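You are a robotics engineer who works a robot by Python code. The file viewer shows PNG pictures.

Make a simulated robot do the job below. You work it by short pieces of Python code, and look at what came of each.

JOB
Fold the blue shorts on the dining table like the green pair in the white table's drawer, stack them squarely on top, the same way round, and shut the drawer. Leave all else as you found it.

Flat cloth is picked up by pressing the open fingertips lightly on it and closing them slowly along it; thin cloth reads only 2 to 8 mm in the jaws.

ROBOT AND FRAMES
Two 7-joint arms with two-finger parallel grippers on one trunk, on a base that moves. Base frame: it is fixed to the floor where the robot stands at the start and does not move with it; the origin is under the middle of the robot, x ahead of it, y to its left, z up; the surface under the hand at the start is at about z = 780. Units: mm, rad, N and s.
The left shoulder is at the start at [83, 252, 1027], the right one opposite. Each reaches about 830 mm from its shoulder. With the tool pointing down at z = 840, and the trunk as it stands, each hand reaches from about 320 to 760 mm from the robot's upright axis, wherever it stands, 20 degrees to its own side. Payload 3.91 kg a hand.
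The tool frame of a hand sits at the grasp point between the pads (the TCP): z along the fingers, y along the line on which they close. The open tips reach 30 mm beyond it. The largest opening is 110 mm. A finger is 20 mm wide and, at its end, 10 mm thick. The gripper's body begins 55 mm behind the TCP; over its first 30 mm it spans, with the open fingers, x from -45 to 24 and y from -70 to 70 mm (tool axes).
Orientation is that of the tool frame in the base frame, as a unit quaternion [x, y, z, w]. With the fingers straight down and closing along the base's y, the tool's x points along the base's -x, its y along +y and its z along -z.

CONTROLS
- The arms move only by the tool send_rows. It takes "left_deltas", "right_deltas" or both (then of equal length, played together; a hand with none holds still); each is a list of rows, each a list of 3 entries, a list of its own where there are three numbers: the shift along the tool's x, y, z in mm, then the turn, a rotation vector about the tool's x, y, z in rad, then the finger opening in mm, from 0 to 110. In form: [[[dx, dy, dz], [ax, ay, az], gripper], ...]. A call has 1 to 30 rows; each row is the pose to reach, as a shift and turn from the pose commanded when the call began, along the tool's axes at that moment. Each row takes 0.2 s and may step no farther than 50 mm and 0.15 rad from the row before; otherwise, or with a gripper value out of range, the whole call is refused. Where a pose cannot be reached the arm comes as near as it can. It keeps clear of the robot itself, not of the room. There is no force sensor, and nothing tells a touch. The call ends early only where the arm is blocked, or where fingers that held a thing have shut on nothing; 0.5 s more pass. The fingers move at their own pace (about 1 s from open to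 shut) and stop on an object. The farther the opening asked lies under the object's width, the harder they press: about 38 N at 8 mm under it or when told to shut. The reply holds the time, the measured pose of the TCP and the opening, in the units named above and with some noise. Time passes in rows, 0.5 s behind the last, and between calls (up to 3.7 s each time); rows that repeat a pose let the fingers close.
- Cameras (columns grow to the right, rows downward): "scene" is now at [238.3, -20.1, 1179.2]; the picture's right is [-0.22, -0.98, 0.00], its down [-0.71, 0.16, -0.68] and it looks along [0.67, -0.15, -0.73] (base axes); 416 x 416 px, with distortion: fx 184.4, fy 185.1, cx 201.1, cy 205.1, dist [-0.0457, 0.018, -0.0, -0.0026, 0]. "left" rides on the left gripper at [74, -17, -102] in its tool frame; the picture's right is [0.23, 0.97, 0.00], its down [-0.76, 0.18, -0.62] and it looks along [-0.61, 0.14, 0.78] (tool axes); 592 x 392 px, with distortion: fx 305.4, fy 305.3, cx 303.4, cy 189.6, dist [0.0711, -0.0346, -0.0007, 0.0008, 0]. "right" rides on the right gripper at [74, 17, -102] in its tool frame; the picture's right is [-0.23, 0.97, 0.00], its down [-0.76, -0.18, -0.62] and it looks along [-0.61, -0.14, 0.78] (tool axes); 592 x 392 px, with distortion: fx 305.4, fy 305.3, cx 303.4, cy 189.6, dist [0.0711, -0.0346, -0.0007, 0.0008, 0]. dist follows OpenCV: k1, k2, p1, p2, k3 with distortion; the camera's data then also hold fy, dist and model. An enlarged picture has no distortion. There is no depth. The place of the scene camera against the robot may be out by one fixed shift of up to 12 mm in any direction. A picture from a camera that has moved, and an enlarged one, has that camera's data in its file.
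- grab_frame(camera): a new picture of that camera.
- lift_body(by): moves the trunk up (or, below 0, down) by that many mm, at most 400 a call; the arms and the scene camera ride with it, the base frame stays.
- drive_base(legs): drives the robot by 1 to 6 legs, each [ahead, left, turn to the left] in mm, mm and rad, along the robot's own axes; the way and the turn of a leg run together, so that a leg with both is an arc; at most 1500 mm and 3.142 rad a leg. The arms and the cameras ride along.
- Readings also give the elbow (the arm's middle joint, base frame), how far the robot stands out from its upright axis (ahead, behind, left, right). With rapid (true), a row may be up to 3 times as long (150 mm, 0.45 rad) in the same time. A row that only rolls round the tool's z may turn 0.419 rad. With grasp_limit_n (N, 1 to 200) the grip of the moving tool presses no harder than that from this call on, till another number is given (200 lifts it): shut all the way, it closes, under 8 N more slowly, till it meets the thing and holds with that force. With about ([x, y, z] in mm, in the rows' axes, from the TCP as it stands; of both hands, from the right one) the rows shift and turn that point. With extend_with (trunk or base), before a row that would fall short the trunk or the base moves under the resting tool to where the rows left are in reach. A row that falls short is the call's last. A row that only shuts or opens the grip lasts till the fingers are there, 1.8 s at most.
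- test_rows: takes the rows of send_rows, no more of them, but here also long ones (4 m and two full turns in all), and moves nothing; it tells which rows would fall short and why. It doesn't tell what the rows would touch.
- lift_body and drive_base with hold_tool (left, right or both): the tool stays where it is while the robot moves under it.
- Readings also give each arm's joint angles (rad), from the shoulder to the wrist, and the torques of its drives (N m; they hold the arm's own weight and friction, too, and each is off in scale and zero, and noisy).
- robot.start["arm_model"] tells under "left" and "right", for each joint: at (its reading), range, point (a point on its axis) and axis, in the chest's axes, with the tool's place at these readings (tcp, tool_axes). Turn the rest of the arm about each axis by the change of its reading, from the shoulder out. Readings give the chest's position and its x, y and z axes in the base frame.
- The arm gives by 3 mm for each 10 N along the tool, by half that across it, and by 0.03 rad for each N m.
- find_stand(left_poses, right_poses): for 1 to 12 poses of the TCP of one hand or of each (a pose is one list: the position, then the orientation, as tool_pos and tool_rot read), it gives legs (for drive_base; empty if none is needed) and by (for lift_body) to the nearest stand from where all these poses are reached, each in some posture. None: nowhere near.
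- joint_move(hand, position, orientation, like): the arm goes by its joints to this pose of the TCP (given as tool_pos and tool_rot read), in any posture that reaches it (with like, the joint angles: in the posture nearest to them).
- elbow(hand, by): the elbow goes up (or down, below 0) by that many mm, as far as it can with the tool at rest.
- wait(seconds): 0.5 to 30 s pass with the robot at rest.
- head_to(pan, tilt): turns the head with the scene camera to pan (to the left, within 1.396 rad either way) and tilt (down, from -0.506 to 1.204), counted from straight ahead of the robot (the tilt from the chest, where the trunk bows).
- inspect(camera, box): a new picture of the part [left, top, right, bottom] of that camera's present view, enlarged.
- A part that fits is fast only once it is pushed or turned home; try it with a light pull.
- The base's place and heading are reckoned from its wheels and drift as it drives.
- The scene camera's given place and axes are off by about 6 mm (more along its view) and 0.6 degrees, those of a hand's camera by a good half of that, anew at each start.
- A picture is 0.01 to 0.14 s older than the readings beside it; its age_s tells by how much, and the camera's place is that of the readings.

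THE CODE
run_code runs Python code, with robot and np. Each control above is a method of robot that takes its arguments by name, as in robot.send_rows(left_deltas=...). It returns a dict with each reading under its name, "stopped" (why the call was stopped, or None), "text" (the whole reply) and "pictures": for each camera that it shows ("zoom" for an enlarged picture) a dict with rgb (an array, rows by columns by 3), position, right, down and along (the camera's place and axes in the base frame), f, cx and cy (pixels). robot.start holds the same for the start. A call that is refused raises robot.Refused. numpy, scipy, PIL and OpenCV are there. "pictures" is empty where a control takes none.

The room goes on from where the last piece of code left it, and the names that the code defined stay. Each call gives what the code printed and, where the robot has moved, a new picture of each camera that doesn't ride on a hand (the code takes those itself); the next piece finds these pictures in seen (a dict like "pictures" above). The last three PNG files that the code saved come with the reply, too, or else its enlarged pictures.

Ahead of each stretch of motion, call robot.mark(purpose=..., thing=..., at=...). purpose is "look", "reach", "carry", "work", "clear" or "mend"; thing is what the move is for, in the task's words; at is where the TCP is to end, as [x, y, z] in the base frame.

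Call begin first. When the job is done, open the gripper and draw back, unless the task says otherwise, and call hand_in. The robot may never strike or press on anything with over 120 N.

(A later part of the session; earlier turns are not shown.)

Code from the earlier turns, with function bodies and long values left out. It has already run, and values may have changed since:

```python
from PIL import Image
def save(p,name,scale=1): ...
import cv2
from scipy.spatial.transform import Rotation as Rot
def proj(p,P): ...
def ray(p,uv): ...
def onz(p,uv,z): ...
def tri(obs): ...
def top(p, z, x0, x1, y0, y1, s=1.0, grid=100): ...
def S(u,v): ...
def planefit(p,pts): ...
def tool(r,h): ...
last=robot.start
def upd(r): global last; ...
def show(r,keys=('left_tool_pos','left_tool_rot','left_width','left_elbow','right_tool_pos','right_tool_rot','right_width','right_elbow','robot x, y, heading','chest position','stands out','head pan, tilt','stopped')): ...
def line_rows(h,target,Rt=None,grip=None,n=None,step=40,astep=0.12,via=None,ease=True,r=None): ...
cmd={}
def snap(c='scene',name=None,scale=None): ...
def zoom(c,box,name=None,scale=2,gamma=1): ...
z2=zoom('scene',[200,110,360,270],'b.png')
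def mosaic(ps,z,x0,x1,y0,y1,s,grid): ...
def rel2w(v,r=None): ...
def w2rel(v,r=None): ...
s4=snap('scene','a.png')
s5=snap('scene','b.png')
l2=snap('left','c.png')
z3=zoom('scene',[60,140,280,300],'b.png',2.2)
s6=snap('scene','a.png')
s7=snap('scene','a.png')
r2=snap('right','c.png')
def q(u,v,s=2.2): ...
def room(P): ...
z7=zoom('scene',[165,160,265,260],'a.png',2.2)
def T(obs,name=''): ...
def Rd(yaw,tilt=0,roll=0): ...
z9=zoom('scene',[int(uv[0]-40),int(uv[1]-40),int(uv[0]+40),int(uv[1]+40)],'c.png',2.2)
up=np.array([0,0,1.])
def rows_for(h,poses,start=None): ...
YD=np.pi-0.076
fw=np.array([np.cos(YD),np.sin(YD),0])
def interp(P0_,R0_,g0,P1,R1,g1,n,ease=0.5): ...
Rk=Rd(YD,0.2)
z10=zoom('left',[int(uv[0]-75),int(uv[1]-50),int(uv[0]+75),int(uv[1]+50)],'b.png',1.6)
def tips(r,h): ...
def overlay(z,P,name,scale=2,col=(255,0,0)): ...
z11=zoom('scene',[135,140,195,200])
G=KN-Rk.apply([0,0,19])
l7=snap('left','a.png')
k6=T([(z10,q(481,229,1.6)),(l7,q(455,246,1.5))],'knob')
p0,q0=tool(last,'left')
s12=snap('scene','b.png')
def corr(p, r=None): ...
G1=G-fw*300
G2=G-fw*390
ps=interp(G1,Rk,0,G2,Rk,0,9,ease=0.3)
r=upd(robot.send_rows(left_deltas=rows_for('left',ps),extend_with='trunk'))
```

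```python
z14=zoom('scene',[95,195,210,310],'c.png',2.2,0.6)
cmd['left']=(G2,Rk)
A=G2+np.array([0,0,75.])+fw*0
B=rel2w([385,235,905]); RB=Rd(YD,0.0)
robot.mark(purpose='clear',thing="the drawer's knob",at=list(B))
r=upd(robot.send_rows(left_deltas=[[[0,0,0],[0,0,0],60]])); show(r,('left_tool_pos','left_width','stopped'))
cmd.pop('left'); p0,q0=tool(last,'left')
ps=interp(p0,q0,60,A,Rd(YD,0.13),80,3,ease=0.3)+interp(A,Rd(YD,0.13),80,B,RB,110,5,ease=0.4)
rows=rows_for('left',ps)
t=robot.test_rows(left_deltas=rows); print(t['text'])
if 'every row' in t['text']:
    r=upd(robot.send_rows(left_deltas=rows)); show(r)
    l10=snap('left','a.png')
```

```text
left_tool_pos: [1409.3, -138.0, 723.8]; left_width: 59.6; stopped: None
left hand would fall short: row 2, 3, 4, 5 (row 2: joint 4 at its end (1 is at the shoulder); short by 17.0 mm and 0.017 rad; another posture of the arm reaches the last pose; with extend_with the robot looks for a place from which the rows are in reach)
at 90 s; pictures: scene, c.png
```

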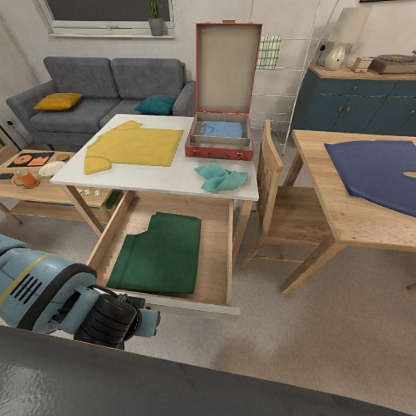

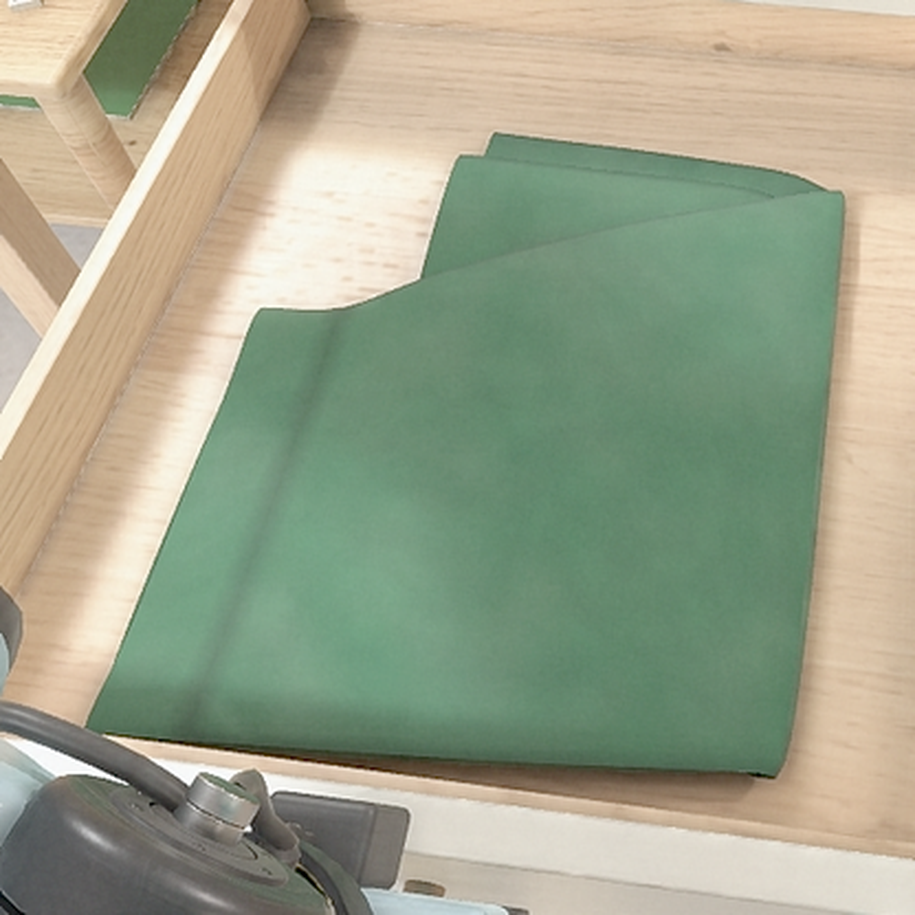

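```python
B=rel2w([400,225,900])
ps=[(G2+up*22,Rd(YD,0.12),65),(G2+up*48,Rd(YD,0.02),72),(G2+up*75+fw*10,Rd(YD,-0.06),80),(G2+up*102+fw*35,Rd(YD,-0.1),90)]
ps+=interp(ps[-1][0],ps[-1][1],90,B,RB,110,4,ease=0.2)
rows=rows_for('left',ps)
t=robot.test_rows(left_deltas=rows); print(t['text'])
if 'every row' in t['text']:
    r=upd(robot.send_rows(left_deltas=rows)); show(r); print(r['left_joint angles'])
    l10=snap('left','a.png'); s14=snap('scene','b.png')
```

```text
every row is in reach
left_tool_pos: [1271.0, -170.2, 900.6]; left_tool_rot: [0.999, -0.043, 0.004, -0.001]; left_width: 109.8; left_elbow: [1360.0, -463.9, 1119.0]; right_tool_pos: [1493.9, 436.5, 1090.0]; right_tool_rot: [0.998, -0.055, 0.0, -0.003]; right_width: 110.0; right_elbow: [1763.1, 570.9, 1216.1]; robot x, y, heading: [1694.2, 8.6, 3.031]; chest position: [1645.5, 16.1, 1132.3]; stands out: [450.0, 300.0, 580.0, 640.0]; head pan, tilt: [0.15, 0.848]; stopped: None
[2.058, 0.963, -1.681, 2.222, 1.511, -1.485, 1.285]
at 92 s; pictures: scene, a.png, b.png
```

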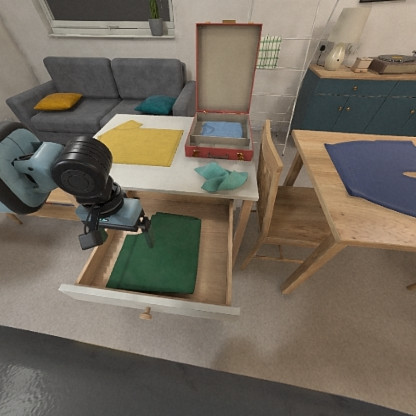

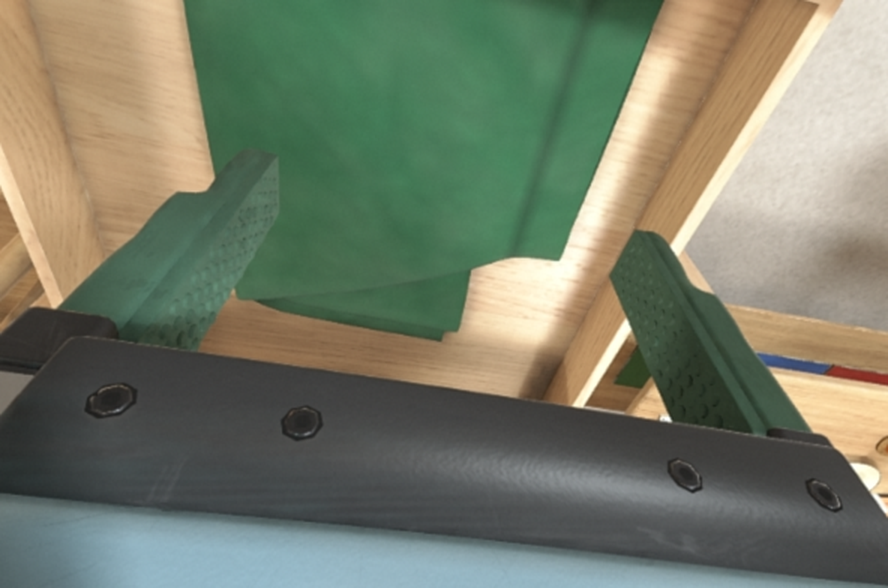

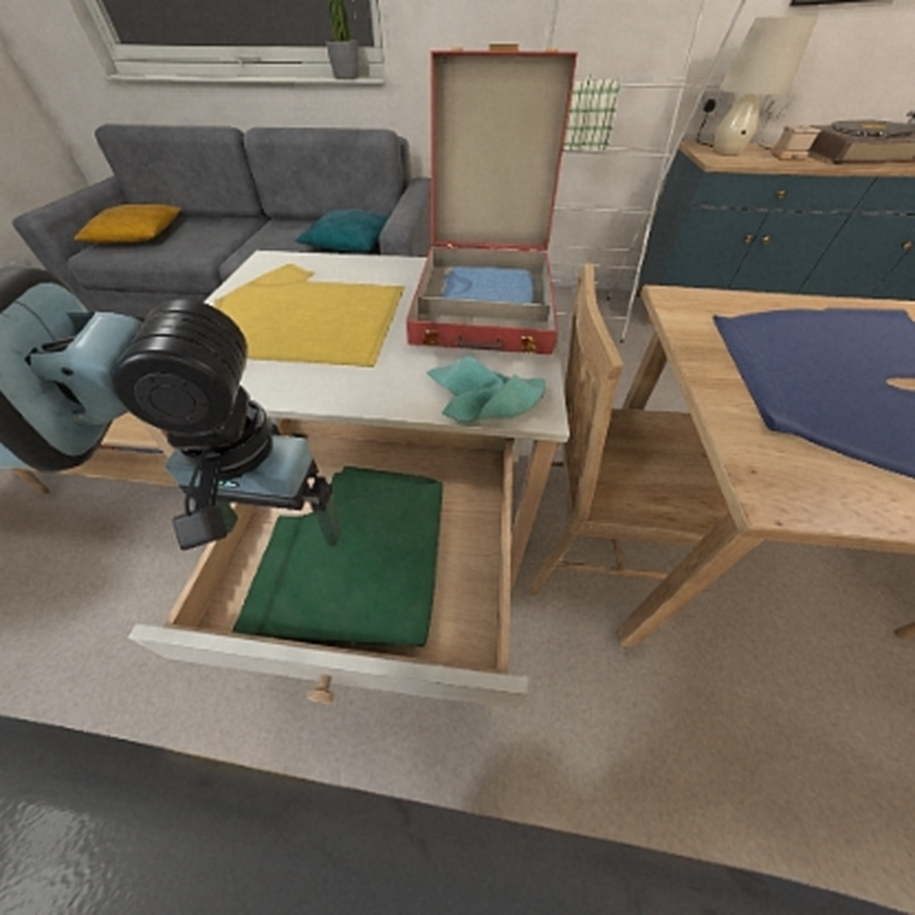

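```python
z15=zoom('scene',[95,215,165,285],'a.png',2.2,0.6)
z16=zoom('scene',[140,255,210,325],'b.png',2.2,0.5)
z17=zoom('left',[140,130,400,260],'c.png',1.6,0.7)
st15=last
```

```text
at 92 s; pictures: a.png, b.png, c.png
```

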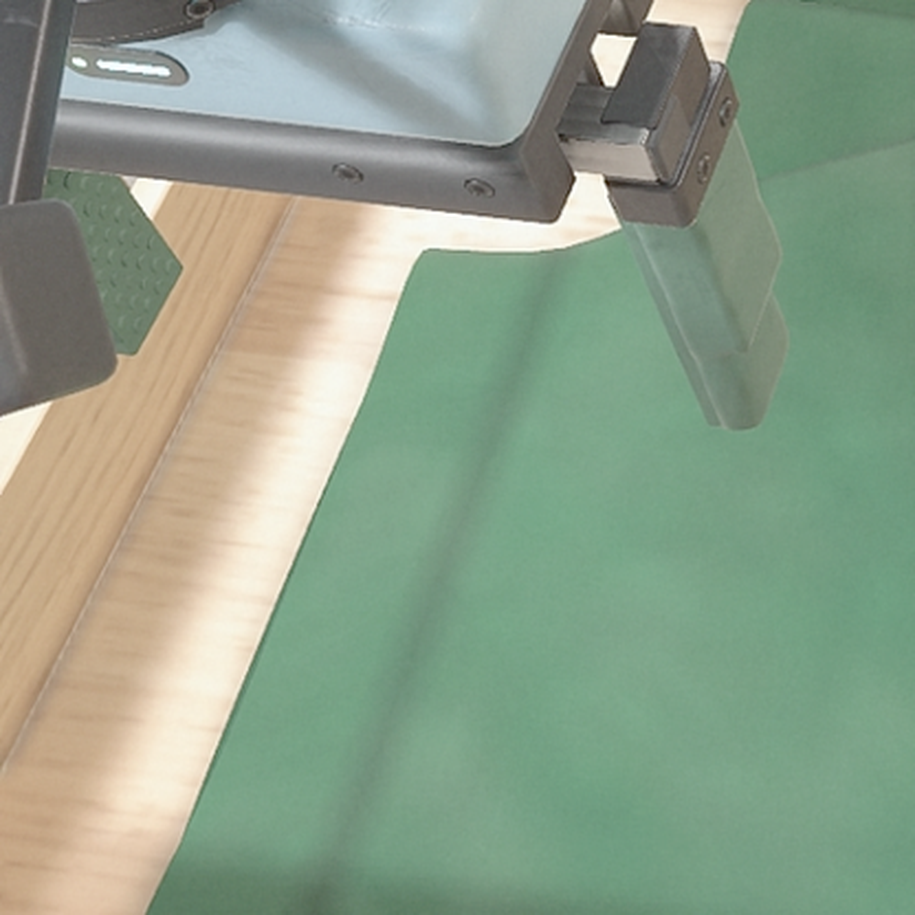

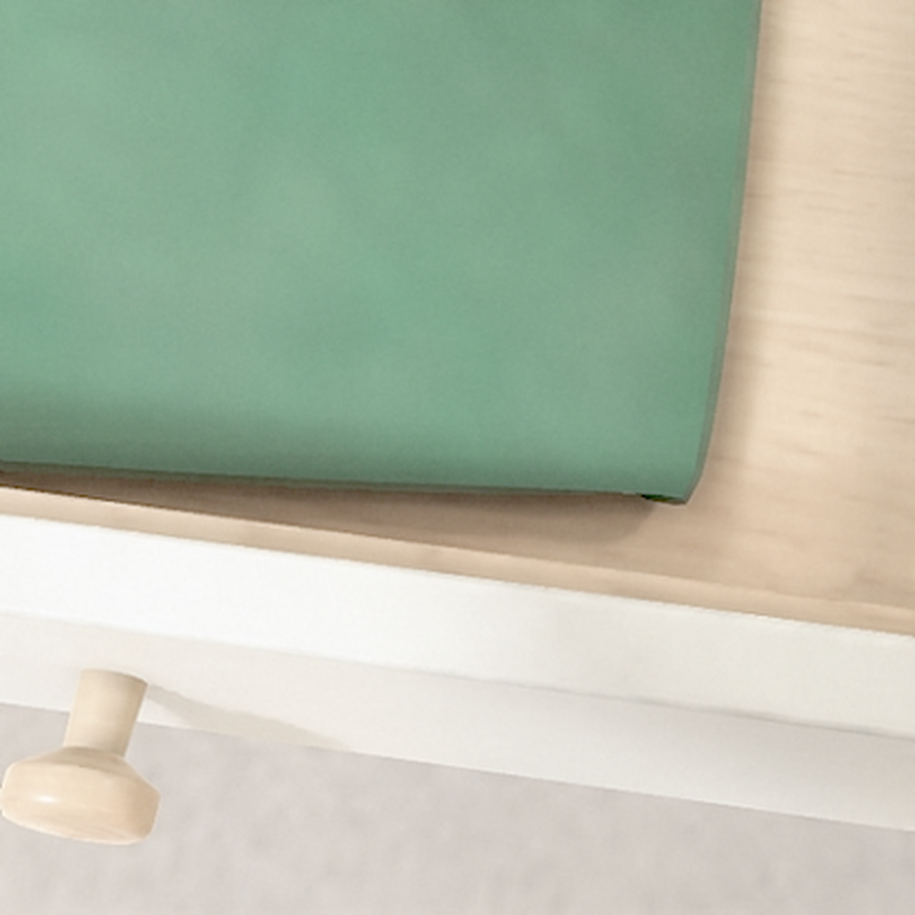

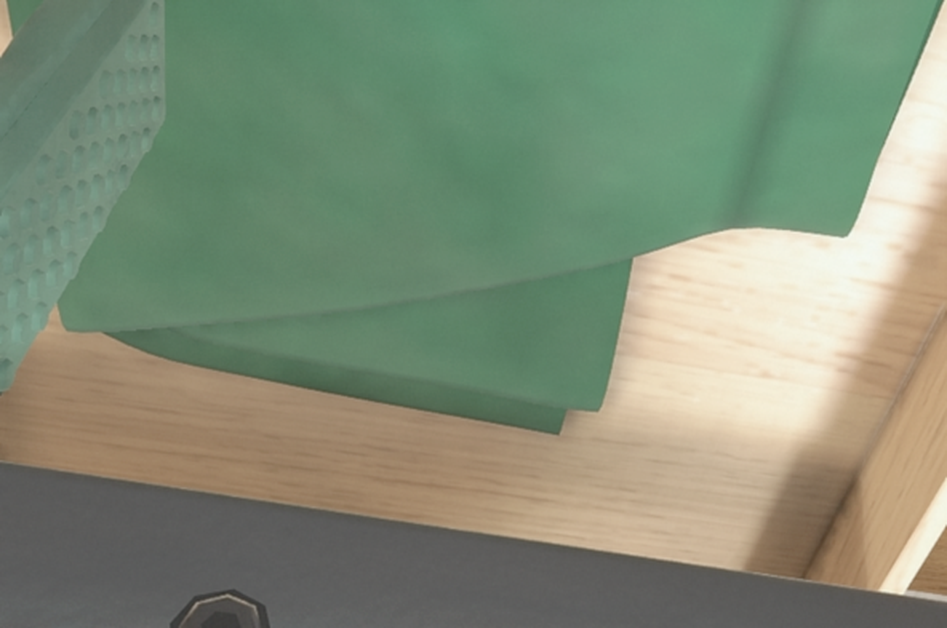

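```python
from scipy.optimize import least_squares
def tp(pos,quat,v): return np.array(pos)+Rot.from_quat(quat).apply(v)
cal=[]
a=([342.9,429.5,1009.6],[0,1,0.001,-0.002]); cal+=[(z2,q(362,379,2),tp(*a,[10,55,29])),(z2,q(394,376,2),tp(*a,[-10,55,29]))]
a=([1093.5,137.8,1009.6],[0.999,-0.044,0.002,0.001]); cal+=[(z7,q(401,56),tp(*a,[10,55,29])),(z7,q(454,44),tp(*a,[-10,55,29]))]
a=([1036.3,-109.9,845.2],[0.994,-0.037,-0.1,-0.004]); cal+=[(z11,q(274,495),tp(*a,[10,32,29])),(z11,q(297,420),tp(*a,[-10,32,29])),(z11,q(607,520),tp(*a,[10,-32,29]))]
a=(st15['left_tool_pos'],st15['left_tool_rot']); cal+=[(z15,q(135,353),tp(*a,[10,55,29])),(z15,q(183,267),tp(*a,[-10,55,29])),(z15,q(708,425),tp(*a,[10,-55,29]))]
cal+=[(z9,q(438,470),np.array([1017.5,-107,710.5])),(z16,q(81,799),np.array([1017.5,-107,710.5])-fw*389)]
def apply_c(p,x):
    M=np.stack([p['right'],p['down'],p['along']],1); p2=dict(p)
    p2['position']=p['position']+M@x[:3]; M2=M@Rot.from_rotvec(x[3:6]).as_matrix()
    p2['right'],p2['down'],p2['along']=M2.T; return p2
def res(x):
    o=[]
    for p,uv,X in cal:
        c=apply_c(p,x); d=ray(c,uv); v=X-c['position']; e=v-d*(v@d); o+=list(e/2.5)
    return np.array(o+list(x[:3]/12)+list(x[3:6]/0.01))
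XC=least_squares(res,np.zeros(6)).x; print(XC.round(4)); print((res(XC)[:-6].reshape(-1,3)*2.5).round(1))
def corr(p): return apply_c(p,XC)
def hc(p,h):  # hand camera, corrected by its view of the fingertips
    return apply_c(p,np.array([-0.7,-1.2,0,0.006,-0.003,0]) if h=='left' else np.array([0,-0.7,0,0.004,0,0]))
for nm,u,v in [('waist far corner',(260,310),(847,236)),('top hem corner',(458,156),(600,411)),('low hem corner',(495,133),(559,434)),('fold far corner',(843,193),(68,329))]:
    T([(corr(z14),q(*u)),(hc(z17,'left'),q(*v,1.6))],nm)
Image.fromarray(top(corr(z14),685,980,1420,-380,160,1.8,50)[::-1,::-1]).save('a.png')
Image.fromarray(top(corr(z3),750,400,1250,450,1300,1.1,50)).save('b.png')
```

```text
[-3.45490e+00  1.34152e+01  5.45130e+00 -7.20000e-03 -2.10000e-03
  2.80000e-03]
[[ 1.4 -1.3 -0.2]
 [ 1.5 -1.1  0.4]
 [ 0.8 -0.4 -0.5]
 [ 0.8 -0.7 -0.1]
 [ 0.5  0.2 -0.7]
 [ 0.   0.5 -0.3]
 [ 0.6 -2.1 -0.2]
 [-0.9  2.  -0.8]
 [-1.6  2.1 -0.3]
 [-1.5  0.5  0.6]
 [ 0.1 -3.2  0.8]
 [ 1.5 -1.7  0.2]]
waist far corner [1132.2 -280.   672.7] rel [526.7 348.9 672.7] [0.2 0.2]
top hem corner [1035.4 -205.3  672.8] rel [631.1 285.3 672.8] [0.4 0.4]
low hem corner [1014.8 -191.1  667.1] rel [653.3 273.4 667.1] [0.5 0.5]
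fold far corner [1056.1   -3.   679.6] rel [632.9  82.  679.6] [1. 1.]
at 92 s; pictures: a.png, b.png
```

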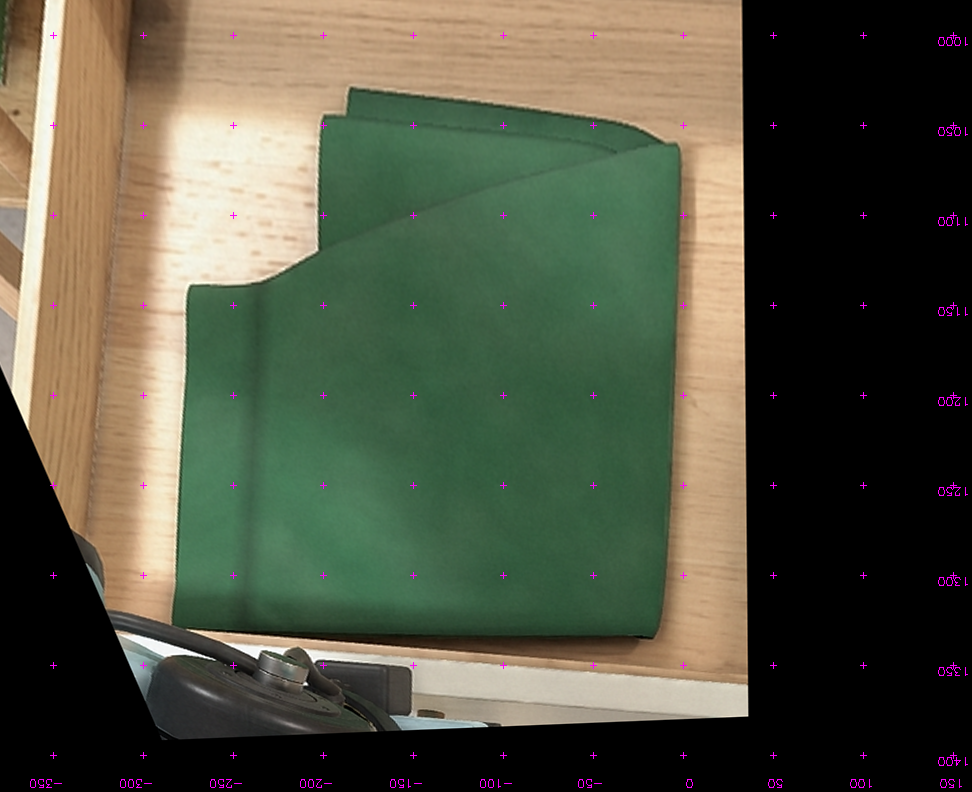

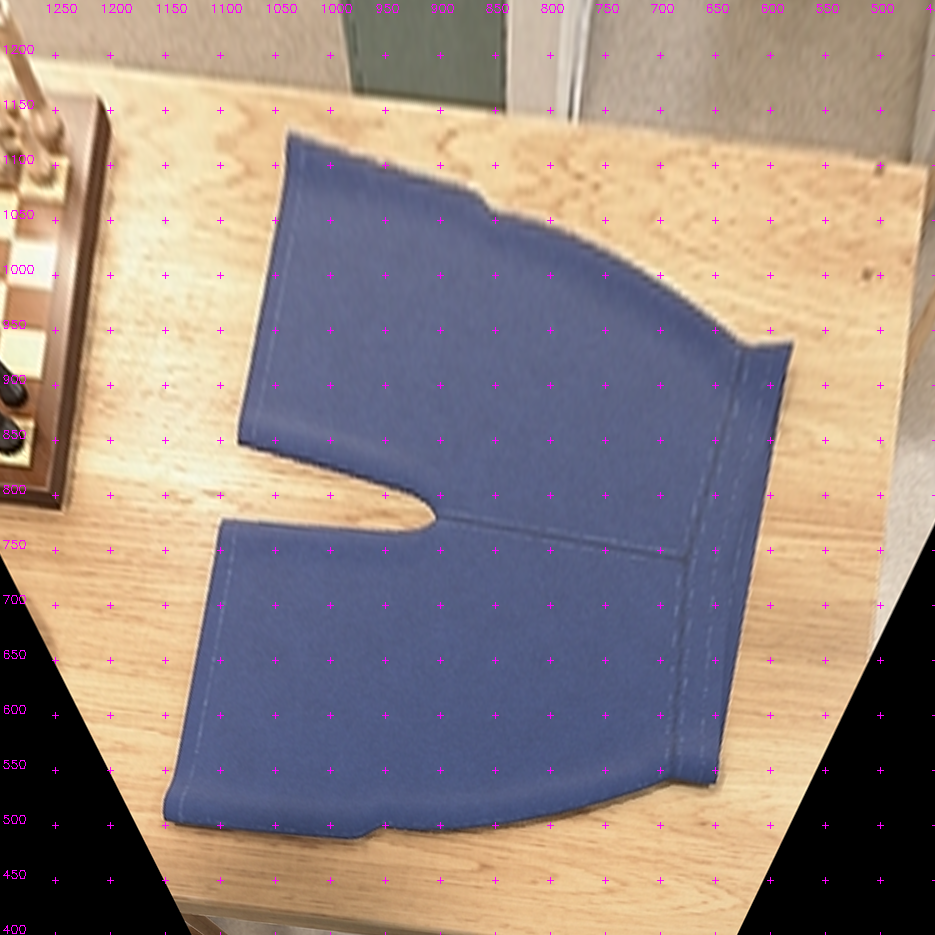

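```python
c=corr(s14)
for nm,u in [('waist near',(770,430)),('waist far',(714,316)),('crotch',(886,382)),('table near-left',(745,531)),('table far-left',(642,287)),('table edge',(914,546))]:
    print(nm,onz(c,q(*u),750).round(),w2rel(onz(c,q(*u),750)).round())
print('leg',onz(c,q(626,646),0).round())
print(tri([(corr(s12),q(815,395)),(corr(s14),q(770,430))]))
print(tri([(corr(s5),q(710,692)),(corr(s7),q(380,608)),(corr(s4),q(249,680)),(hc(r2,'right'),q(631,245,1.5))]))
print(tri([(corr(z3),q(48,718)),(hc(l2,'left'),q(319,66,1.5)),(corr(s6),q(705,658))]))
print(tri([(corr(z3),q(247,447)),(hc(l2,'left'),q(294,332,1.5)),(corr(s6),q(898,635))]))
```

```text
waist near [969. 589. 750.] [ 785. -496.  750.]
waist far [580. 643. 750.] [1178. -508.  750.]
crotch [820. 901. 750.] [ 968. -790.  750.]
table near-left [1180.  448.  750.] [ 559. -380.  750.]
table far-left [443. 505. 750.] [1298. -355.  750.]
table edge [1196.  684.  750.] [ 569. -616.  750.]
leg [1130.  541.    0.]
(array([974.73022154, 579.45733106, 757.64526537]), [1.7412659327991677, 1.741265932798958])
(array([370.36106372, 536.66084211, 731.78054806]), [3.5930383873402816, 4.113766738778999, 7.868440833938558, 10.454938245118694])
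(array([ 500.10426936, 1142.04258273,  758.68796916]), [2.0484751963493215, 1.8189452343285168, 3.617086604054291])
(array([ 777.55908589, 1098.17617563,  746.4489339 ]), [1.62537565902341, 0.5860027793729987, 1.7198237651119552])
at 92 s; pictures: none, as the robot has not moved
```

```python
robot.mark(purpose='reach',thing='the blue shorts on the dining table',at=[985,600,780])
r=upd(robot.drive_base(legs=[[20,-300,0],[110,-445,0]])); show(r); print(r['t'])
r=upd(robot.head_to(pan=0.0,tilt=0.9))
s15=snap('scene','a.png'); l11=snap('left','b.png')
def toprel(p,z,x0,x1,y0,y1,s=1.0,grid=50,frame=None):
    o,h=frame or FR
    Rz=Rot.from_euler('z',h); p2=dict(p)
    p2['position']=Rz.inv().apply(p['position']-o)
    for k in('right','down','along'): p2[k]=Rz.inv().apply(p[k])
    return top(p2,z,x0,x1,y0,y1,s,grid)
x,y,h=last['robot x, y, heading']; FR=(np.array([x,y,0.]),h)
Image.fromarray(toprel(corr(s15),748,380,1250,-500,500,1.05)).save('c.png')
```

```text
left_tool_pos: [1222.7, 589.0, 900.0]; left_tool_rot: [0.999, -0.044, 0.004, 0.0]; left_width: 109.8; left_elbow: [1310.0, 295.8, 1119.1]; right_tool_pos: [1447.5, 1194.6, 1090.4]; right_tool_rot: [0.998, -0.057, 0.0, -0.004]; right_width: 110.0; right_elbow: [1717.1, 1329.0, 1216.1]; robot x, y, heading: [1645.5, 766.4, 3.031]; chest position: [1597.6, 773.8, 1132.5]; stands out: [450.0, 300.0, 580.0, 640.0]; head pan, tilt: [0.15, 0.848]; stopped: None
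98.9
at 100 s; pictures: scene, a.png, b.png, c.png
```

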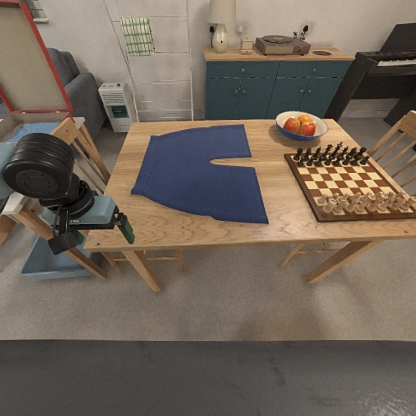

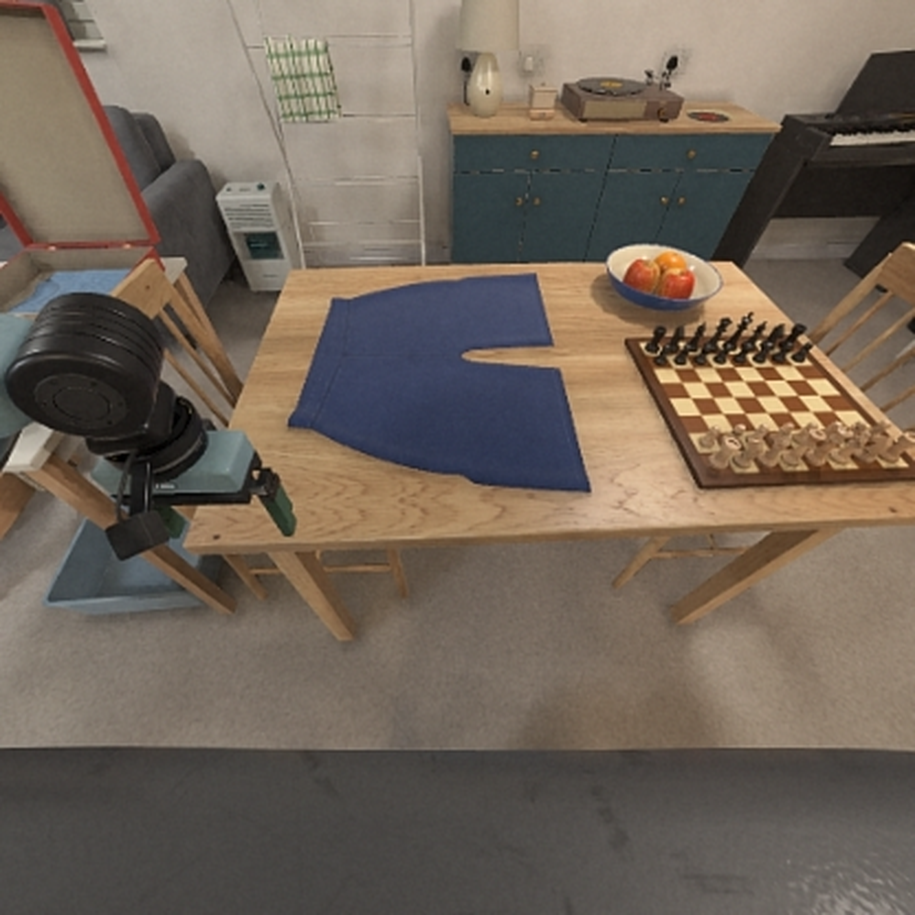

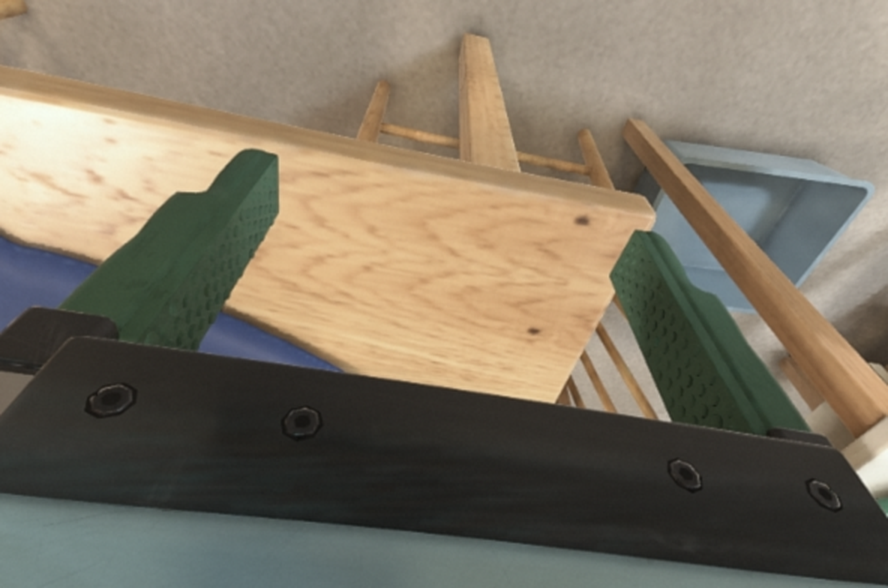

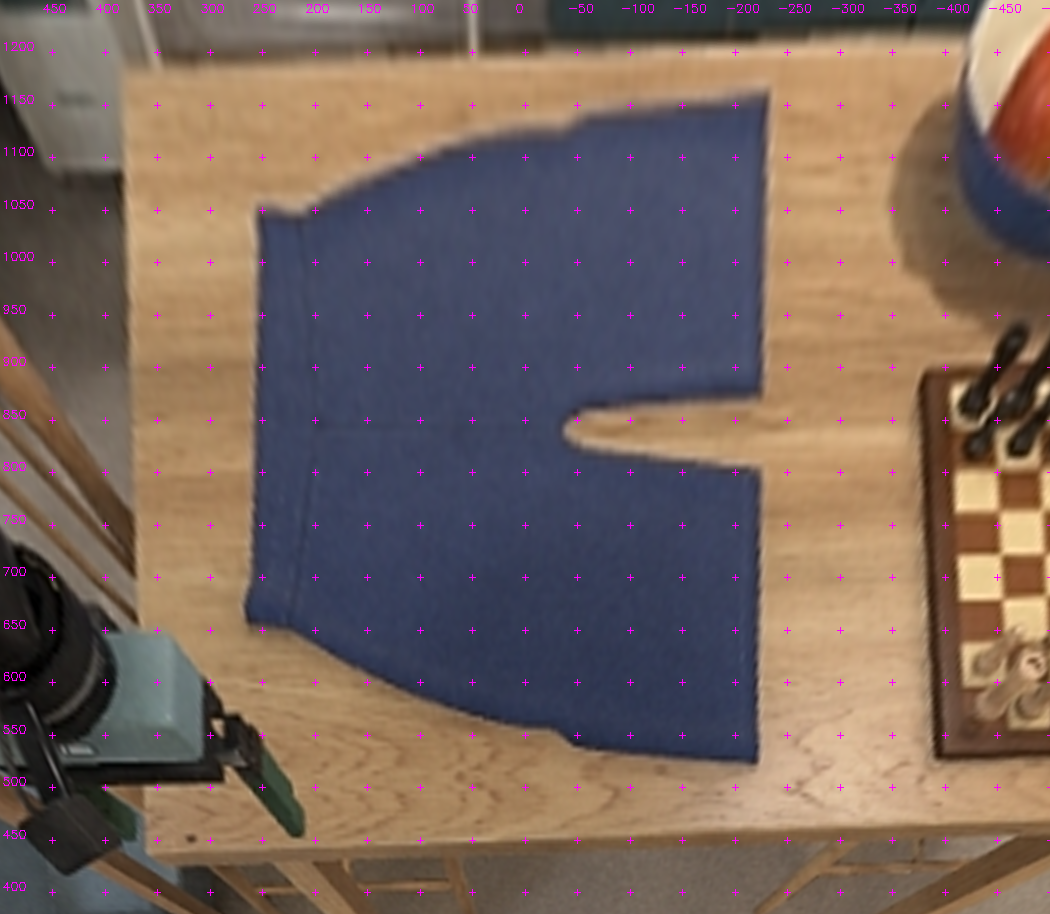

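```python
z18=zoom('scene',[120,160,180,220],'a.png',2.2,0.6)
z19=zoom('scene',[200,170,280,250],'b.png',2.2,0.6)
z20=zoom('scene',[120,95,280,255],'c.png',2.2,0.6)
T([(corr(s15),q(216,537)),(hc(l11,'left'),q(582,220,1.5))],'knot')
T([(corr(s15),q(184,545)),(hc(l11,'left'),q(655,213,1.5))],'corner')
```

```text
knot [1170.1  507.6  761.2] rel [443.9 310.  761.2] [0.8 0.8]
corner [1192.1  482.4  787. ] rel [419.3 332.6 787. ] [1.7 1.7]
at 100 s; pictures: a.png, b.png, c.png
```

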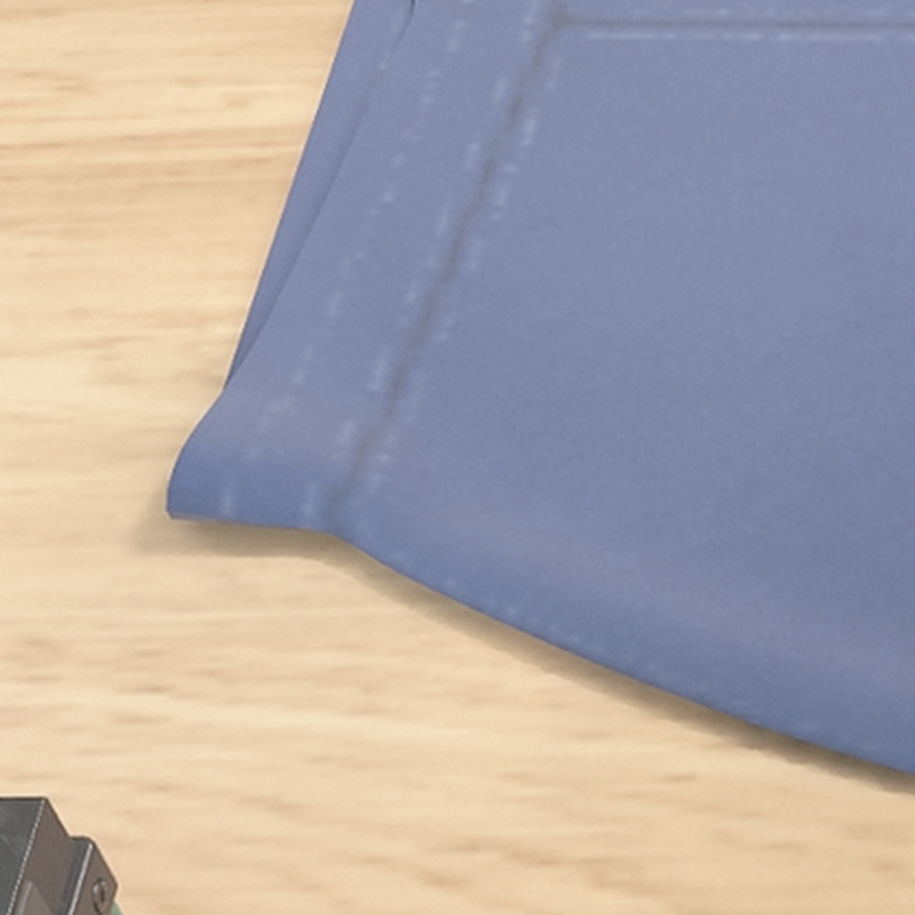

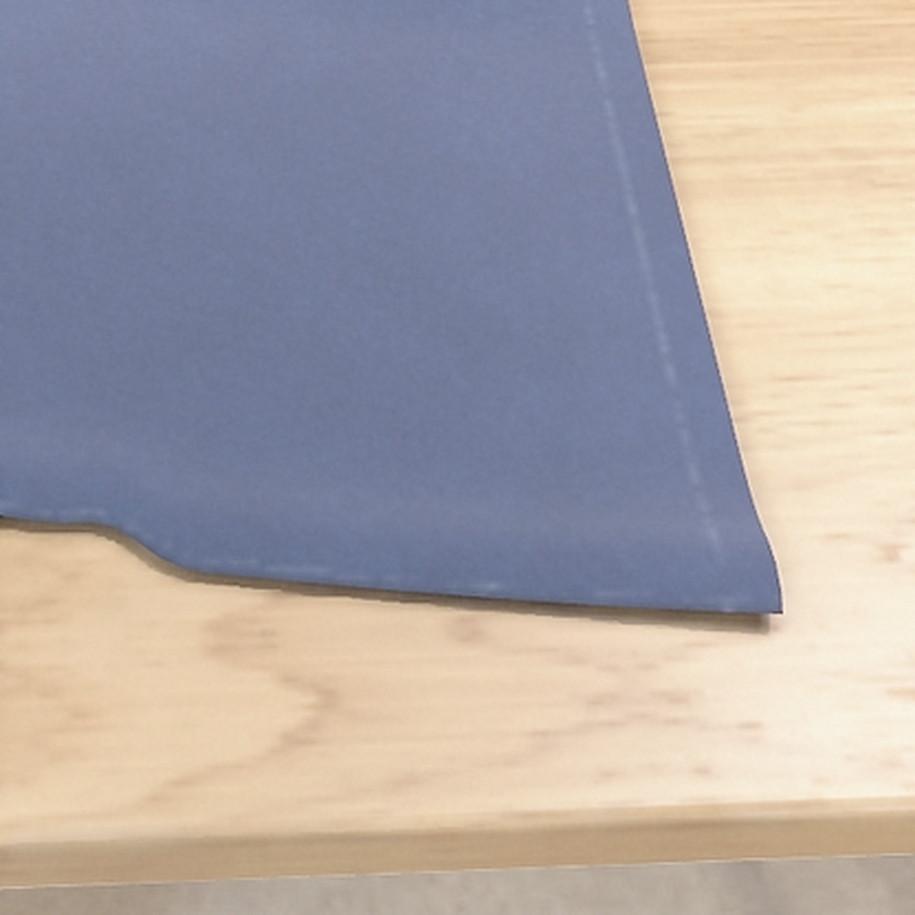

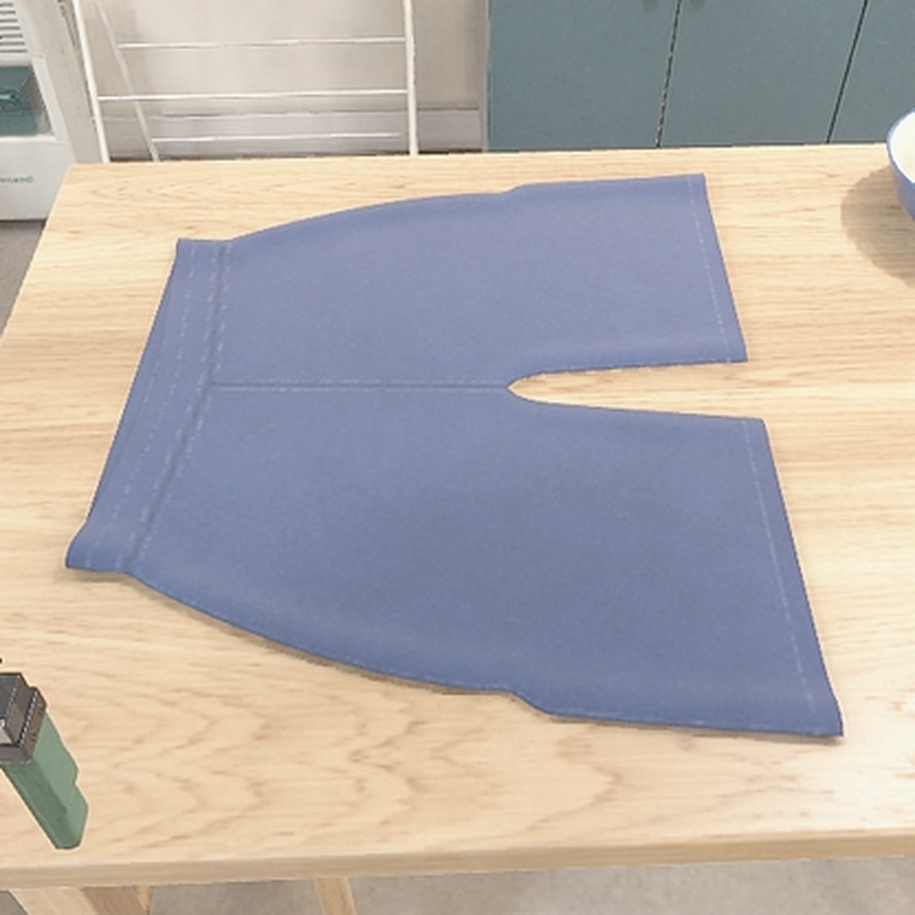

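```python
def W(x,y,z): return FR[0]+Rot.from_euler('z',FR[1]).apply([x,y,z])
def F(P): return Rot.from_euler('z',FR[1]).inv().apply(np.array(P)-FR[0])
H=FR[1]
RL=Rd(H-np.pi/2); RR=Rd(H+np.pi/2)
pL,qL=tool(last,'left'); pR,qR=tool(last,'right')
n=15
psL=interp(pL,qL,110,W(667,243,835),RL,46,n,ease=0.4); psR=interp(pR,qR,110,W(538,-198,835),RR,46,n,ease=0.4)
t=robot.test_rows(left_deltas=rows_for('left',psL+[(W(667,243,768),RL,46),(W(420,243,830),RL,0)]),right_deltas=rows_for('right',psR+[(W(538,-198,768),RR,46),(W(290,-198,830),RR,0)])); print(t['text'])
```

```text
right hand would fall short: row 17 (row 17: joint 4 at its end (1 is at the shoulder); short by 4.0 mm and 0.0 rad; the last pose is in reach with the trunk moved by 50.0 mm; with extend_with the robot looks for a place from which the rows are in reach)
at 100 s; pictures: scene
```

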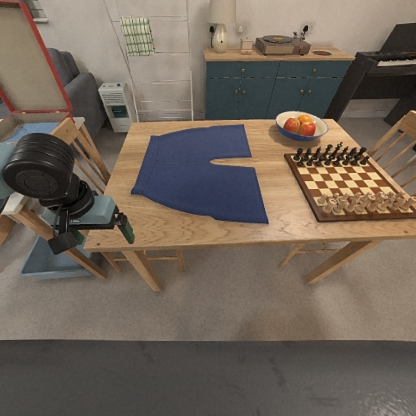

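```python
robot.mark(purpose='reach',thing='the near waist corner and near hem corner of the blue shorts',at=list(W(667,243,772)))
r=upd(robot.send_rows(left_deltas=rows_for('left',psL),right_deltas=rows_for('right',psR))); show(r)
print(F(r['left_tool_pos']),F(r['right_tool_pos']),r['left_joint angles'],r['right_joint angles'])
l12=snap('left','a.png'); r5=snap('right','b.png'); s16=snap('scene','c.png')
```

```text
left_tool_pos: [955.9, 598.1, 835.6]; left_tool_rot: [-0.666, 0.746, 0.001, 0.002]; left_width: 45.6; left_elbow: [1226.9, 462.0, 1080.2]; right_tool_pos: [1132.9, 1023.2, 835.9]; right_tool_rot: [0.746, 0.666, 0.0, 0.0]; right_width: 46.1; right_elbow: [1335.9, 1220.1, 1149.1]; robot x, y, heading: [1645.5, 766.7, 3.031]; chest position: [1597.7, 774.9, 1132.4]; stands out: [720.0, 300.0, 420.0, 500.0]; head pan, tilt: [0.0, 0.901]; stopped: None
[666.77920331 243.67932623 835.6       ] [ 537.77768241 -198.3587011   835.9       ] [1.93, 0.396, -1.653, 0.843, 1.574, -1.395, -1.122] [-0.946, 2.56, 1.075, 1.62, 1.674, -1.148, -0.585]
at 104 s; pictures: scene, a.png, b.png, c.png
```

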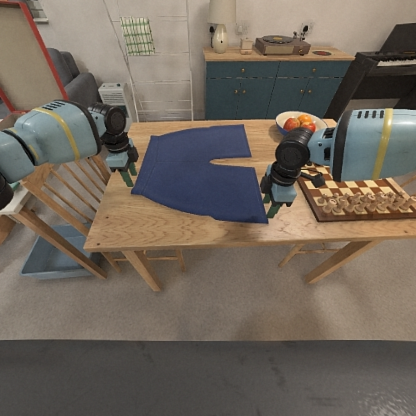

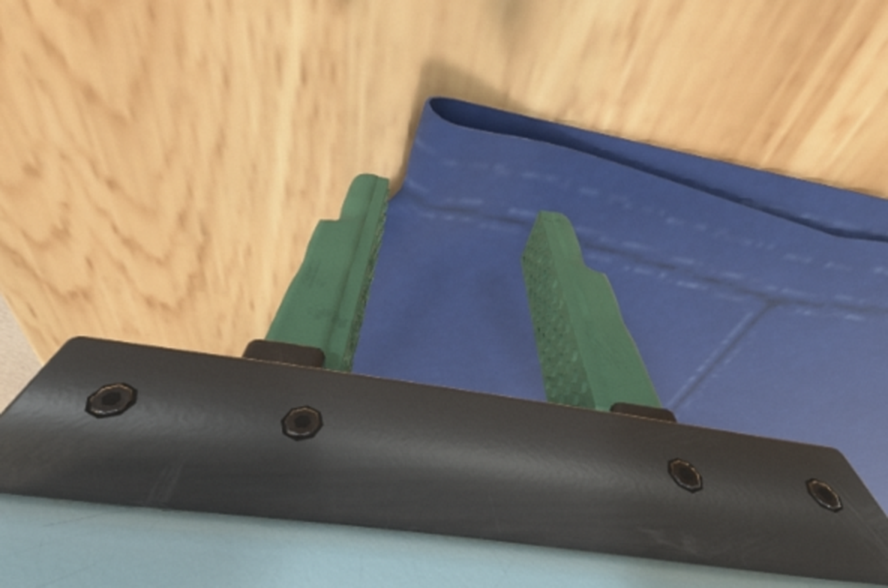

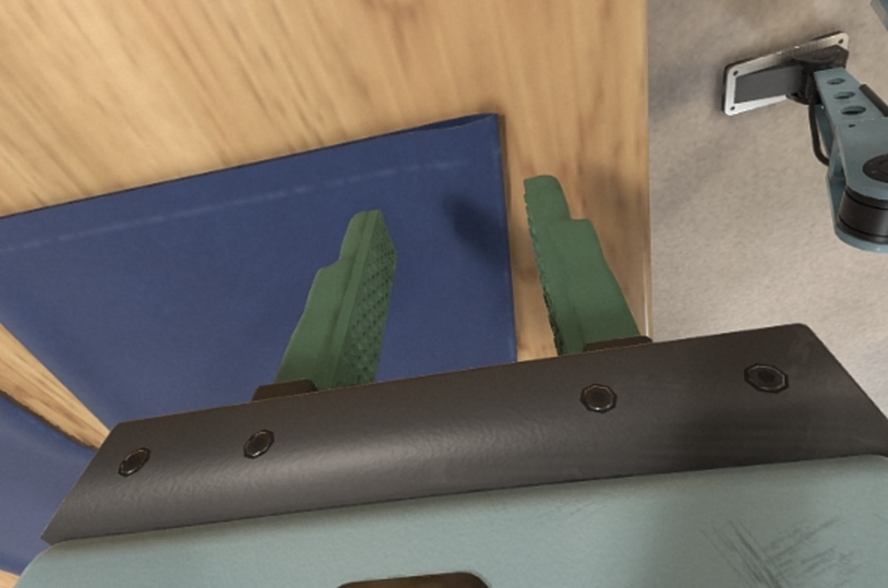

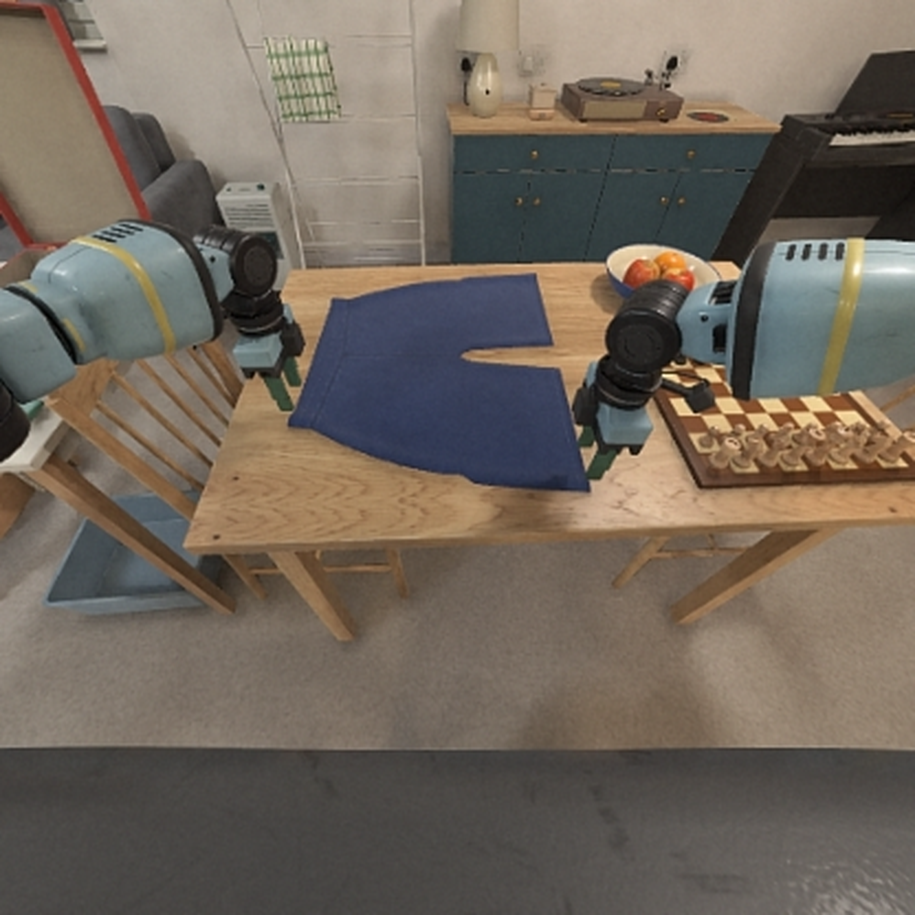

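```python
def TF(obs,name=''):
    X,e=tri(obs); print(name,F(X).round(1),np.round(e,1)); return F(X)
TF([(corr(z18),q(170,515)),(hc(l12,'left'),q(429,100,1.5))],'waist corner')
TF([(corr(z19),q(783,612)),(hc(r5,'right'),q(498,114,1.5))],'hem corner')
TF([(corr(z18),q(552,22)),(hc(l12,'left'),q(771,303,1.5))],'seam T')
# table height by matching rectified wood grain between cameras
def match_height(pa,pb,box,zs):
    out=[]
    for z in zs:
        A=toprel(pa,z,*box,1.5,0).astype(np.float32).mean(2); B=toprel(pb,z,*box,1.5,0).astype(np.float32).mean(2)
        f=lambda I: cv2.GaussianBlur(I,(0,0),1.5)-cv2.GaussianBlur(I,(0,0),8)
        A,B=f(A),f(B); m=22
        c=cv2.matchTemplate(B,A[m:-m,m:-m],cv2.TM_CCOEFF_NORMED); _,mx,_,loc=cv2.minMaxLoc(c)
        out.append((z,round(mx,2),round((loc[1]-m)/1.5,1),round((loc[0]-m)/1.5,1)))
    return out
print(match_height(hc(l11,'left'),hc(l12,'left'),(500,590,170,300),range(732,760,4)))
zz=zoom('scene',[85,185,165,265])
print(match_height(corr(zz),hc(l12,'left'),(530,620,190,300),range(732,760,4)))
for P in [(720,-198,790),(680,-198,900)]:
    t=robot.test_rows(right_deltas=rows_for('right',[(W(538,-198,770),RR,46),(W(300,-198,810),RR,0),(W(450,-198,950),RR,0),(W(*P),Rot.from_rotvec(W(0,1,0)*-0.25+FR[0]*0.25)*RR,0)])); print(t['text'])
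```

```text
waist corner [651.4 261.7 751.5] [1. 1.]
hem corner [ 515.2 -215.   761.7] [2.5 2.5]
seam T [847.3 197.5 746. ] [0.3 0.3]
[(732, 0.1, -12.0, 14.7), (736, 0.23, 14.7, 2.0), (740, 0.24, 8.7, 0.0), (744, 0.24, 3.3, -2.0), (748, 0.25, -2.7, -5.3), (752, 0.23, -8.0, -8.0), (756, 0.19, -14.0, -11.3)]
[(732, 0.18, 14.7, 4.0), (736, 0.2, 12.0, 8.0), (740, 0.24, 8.7, 14.7), (744, 0.26, 5.3, 14.7), (748, 0.31, 1.3, 14.7), (752, 0.36, -2.7, 14.7), (756, 0.36, -6.7, 14.7)]
right hand would fall short: row 4 (row 4: joint 1, 2 at its end (1 is at the shoulder); short by 136.0 mm and 0.105 rad; another posture of the arm reaches the last pose; with extend_with the robot looks for a place from which the rows are in reach)
right hand would fall short: row 4 (row 4: joint 2 at its end (1 is at the shoulder); short by 66.0 mm and 0.07 rad; another posture of the arm reaches the last pose; with extend_with the robot looks for a place from which the rows are in reach)
at 104 s; pictures: scene, 124_zoom.png
```

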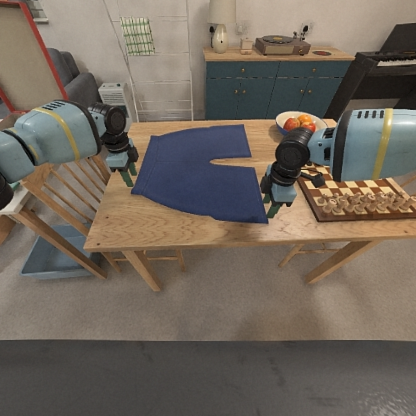

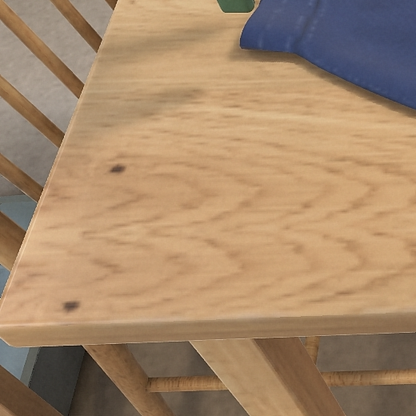

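```python
AM=robot.start['arm_model']
def fk(h,qv,r=None):
    r=r or last; m=AM[h]; Rr=np.eye(3); t=np.zeros(3); pts=[]
    for i in range(7):
        a=np.array(m['axis'][i]); a/=np.linalg.norm(a); p=np.array(m['point'][i])
        pts.append(Rr@p+t)
        Ri=Rot.from_rotvec(a*(qv[i]-m['at'][i])).as_matrix()
        t=Rr@(p-Ri@p)+t; Rr=Rr@Ri
    C=np.array(r['chest axes']).T; c=np.array(r['chest position'])
    tcp=C@(Rr@np.array(m['tcp'])+t)+c; Rt=Rot.from_matrix(C@Rr@np.array(m['tool_axes']).T)
    return tcp,Rt,[C@p+c for p in pts]
def ik(h,P,R,q0,w=0.5):
    lo,hi=np.array(AM[h]['range']).T
    def f(qv):
        t,Rt,_=fk(h,qv); return np.r_[t-P,300*(Rt.inv()*R).as_rotvec(),w*(qv-q0)]
    s=least_squares(f,np.clip(q0,lo+1e-3,hi-1e-3),bounds=(lo,hi)); return s.x,np.linalg.norm(s.fun[:6])
qn=np.array(last['right_joint angles']); print(F(fk('right',qn)[0]))
for A,B in [((538,-198,836),(538,-198,836)),((500,-230,930),(500,-230,930)),((420,-300,930),(500,-210,900)),((330,-380,950),(500,-210,900))]:
    qa,e1=ik('right',W(*A),RR,qn); qb,e2=ik('right',W(*B),RR,np.array([2.0,0.7,-1.8,1.7,1.6,-1.3,-0.6]))
    print(A,qa.round(2),qb.round(2),round(e1,1),round(e2,1))
    print([tuple(F(fk('right',qa+(qb-qa)*s)[0]).round().astype(int).tolist()) for s in np.linspace(0,1,7)])
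```

```text
[ 537.58265218 -197.7135429   835.54081913]
(538, -198, 836) [-0.95  2.56  1.08  1.62  1.68 -1.15 -0.59] [ 2.03  0.64 -1.81  1.62  1.53 -1.31 -0.58] 0.0 0.0
[(538, -198, 836), (544, -462, 930), (444, -615, 934), (391, -603, 837), (433, -463, 762), (496, -295, 774), (538, -198, 836)]
(500, -230, 930) [-0.75  2.38  1.12  1.84  1.75 -1.3  -0.57] [ 2.19  0.81 -1.75  1.84  1.63 -1.47 -0.55] 0.0 0.0
[(500, -230, 930), (491, -419, 986), (431, -522, 977), (409, -509, 914), (441, -409, 875), (478, -292, 888), (500, -230, 930)]
(420, -300, 930) [-0.68  2.05  1.09  2.15  1.66 -1.37 -0.57] [ 2.14  0.75 -1.77  1.83  1.59 -1.41 -0.5 ] 0.0 0.0
[(420, -300, 930), (411, -413, 941), (391, -454, 913), (402, -414, 871), (436, -324, 854), (468, -238, 868), (500, -210, 900)]
(330, -380, 950) [-0.73  1.59  1.28  2.39  1.62 -1.61 -0.74] [ 2.14  0.75 -1.77  1.83  1.59 -1.41 -0.5 ] 0.0 0.0
[(330, -380, 950), (333, -407, 928), (351, -389, 895), (387, -329, 872), (425, -252, 869), (457, -200, 878), (500, -210, 900)]
at 104 s; pictures: none, as the robot has not moved
```

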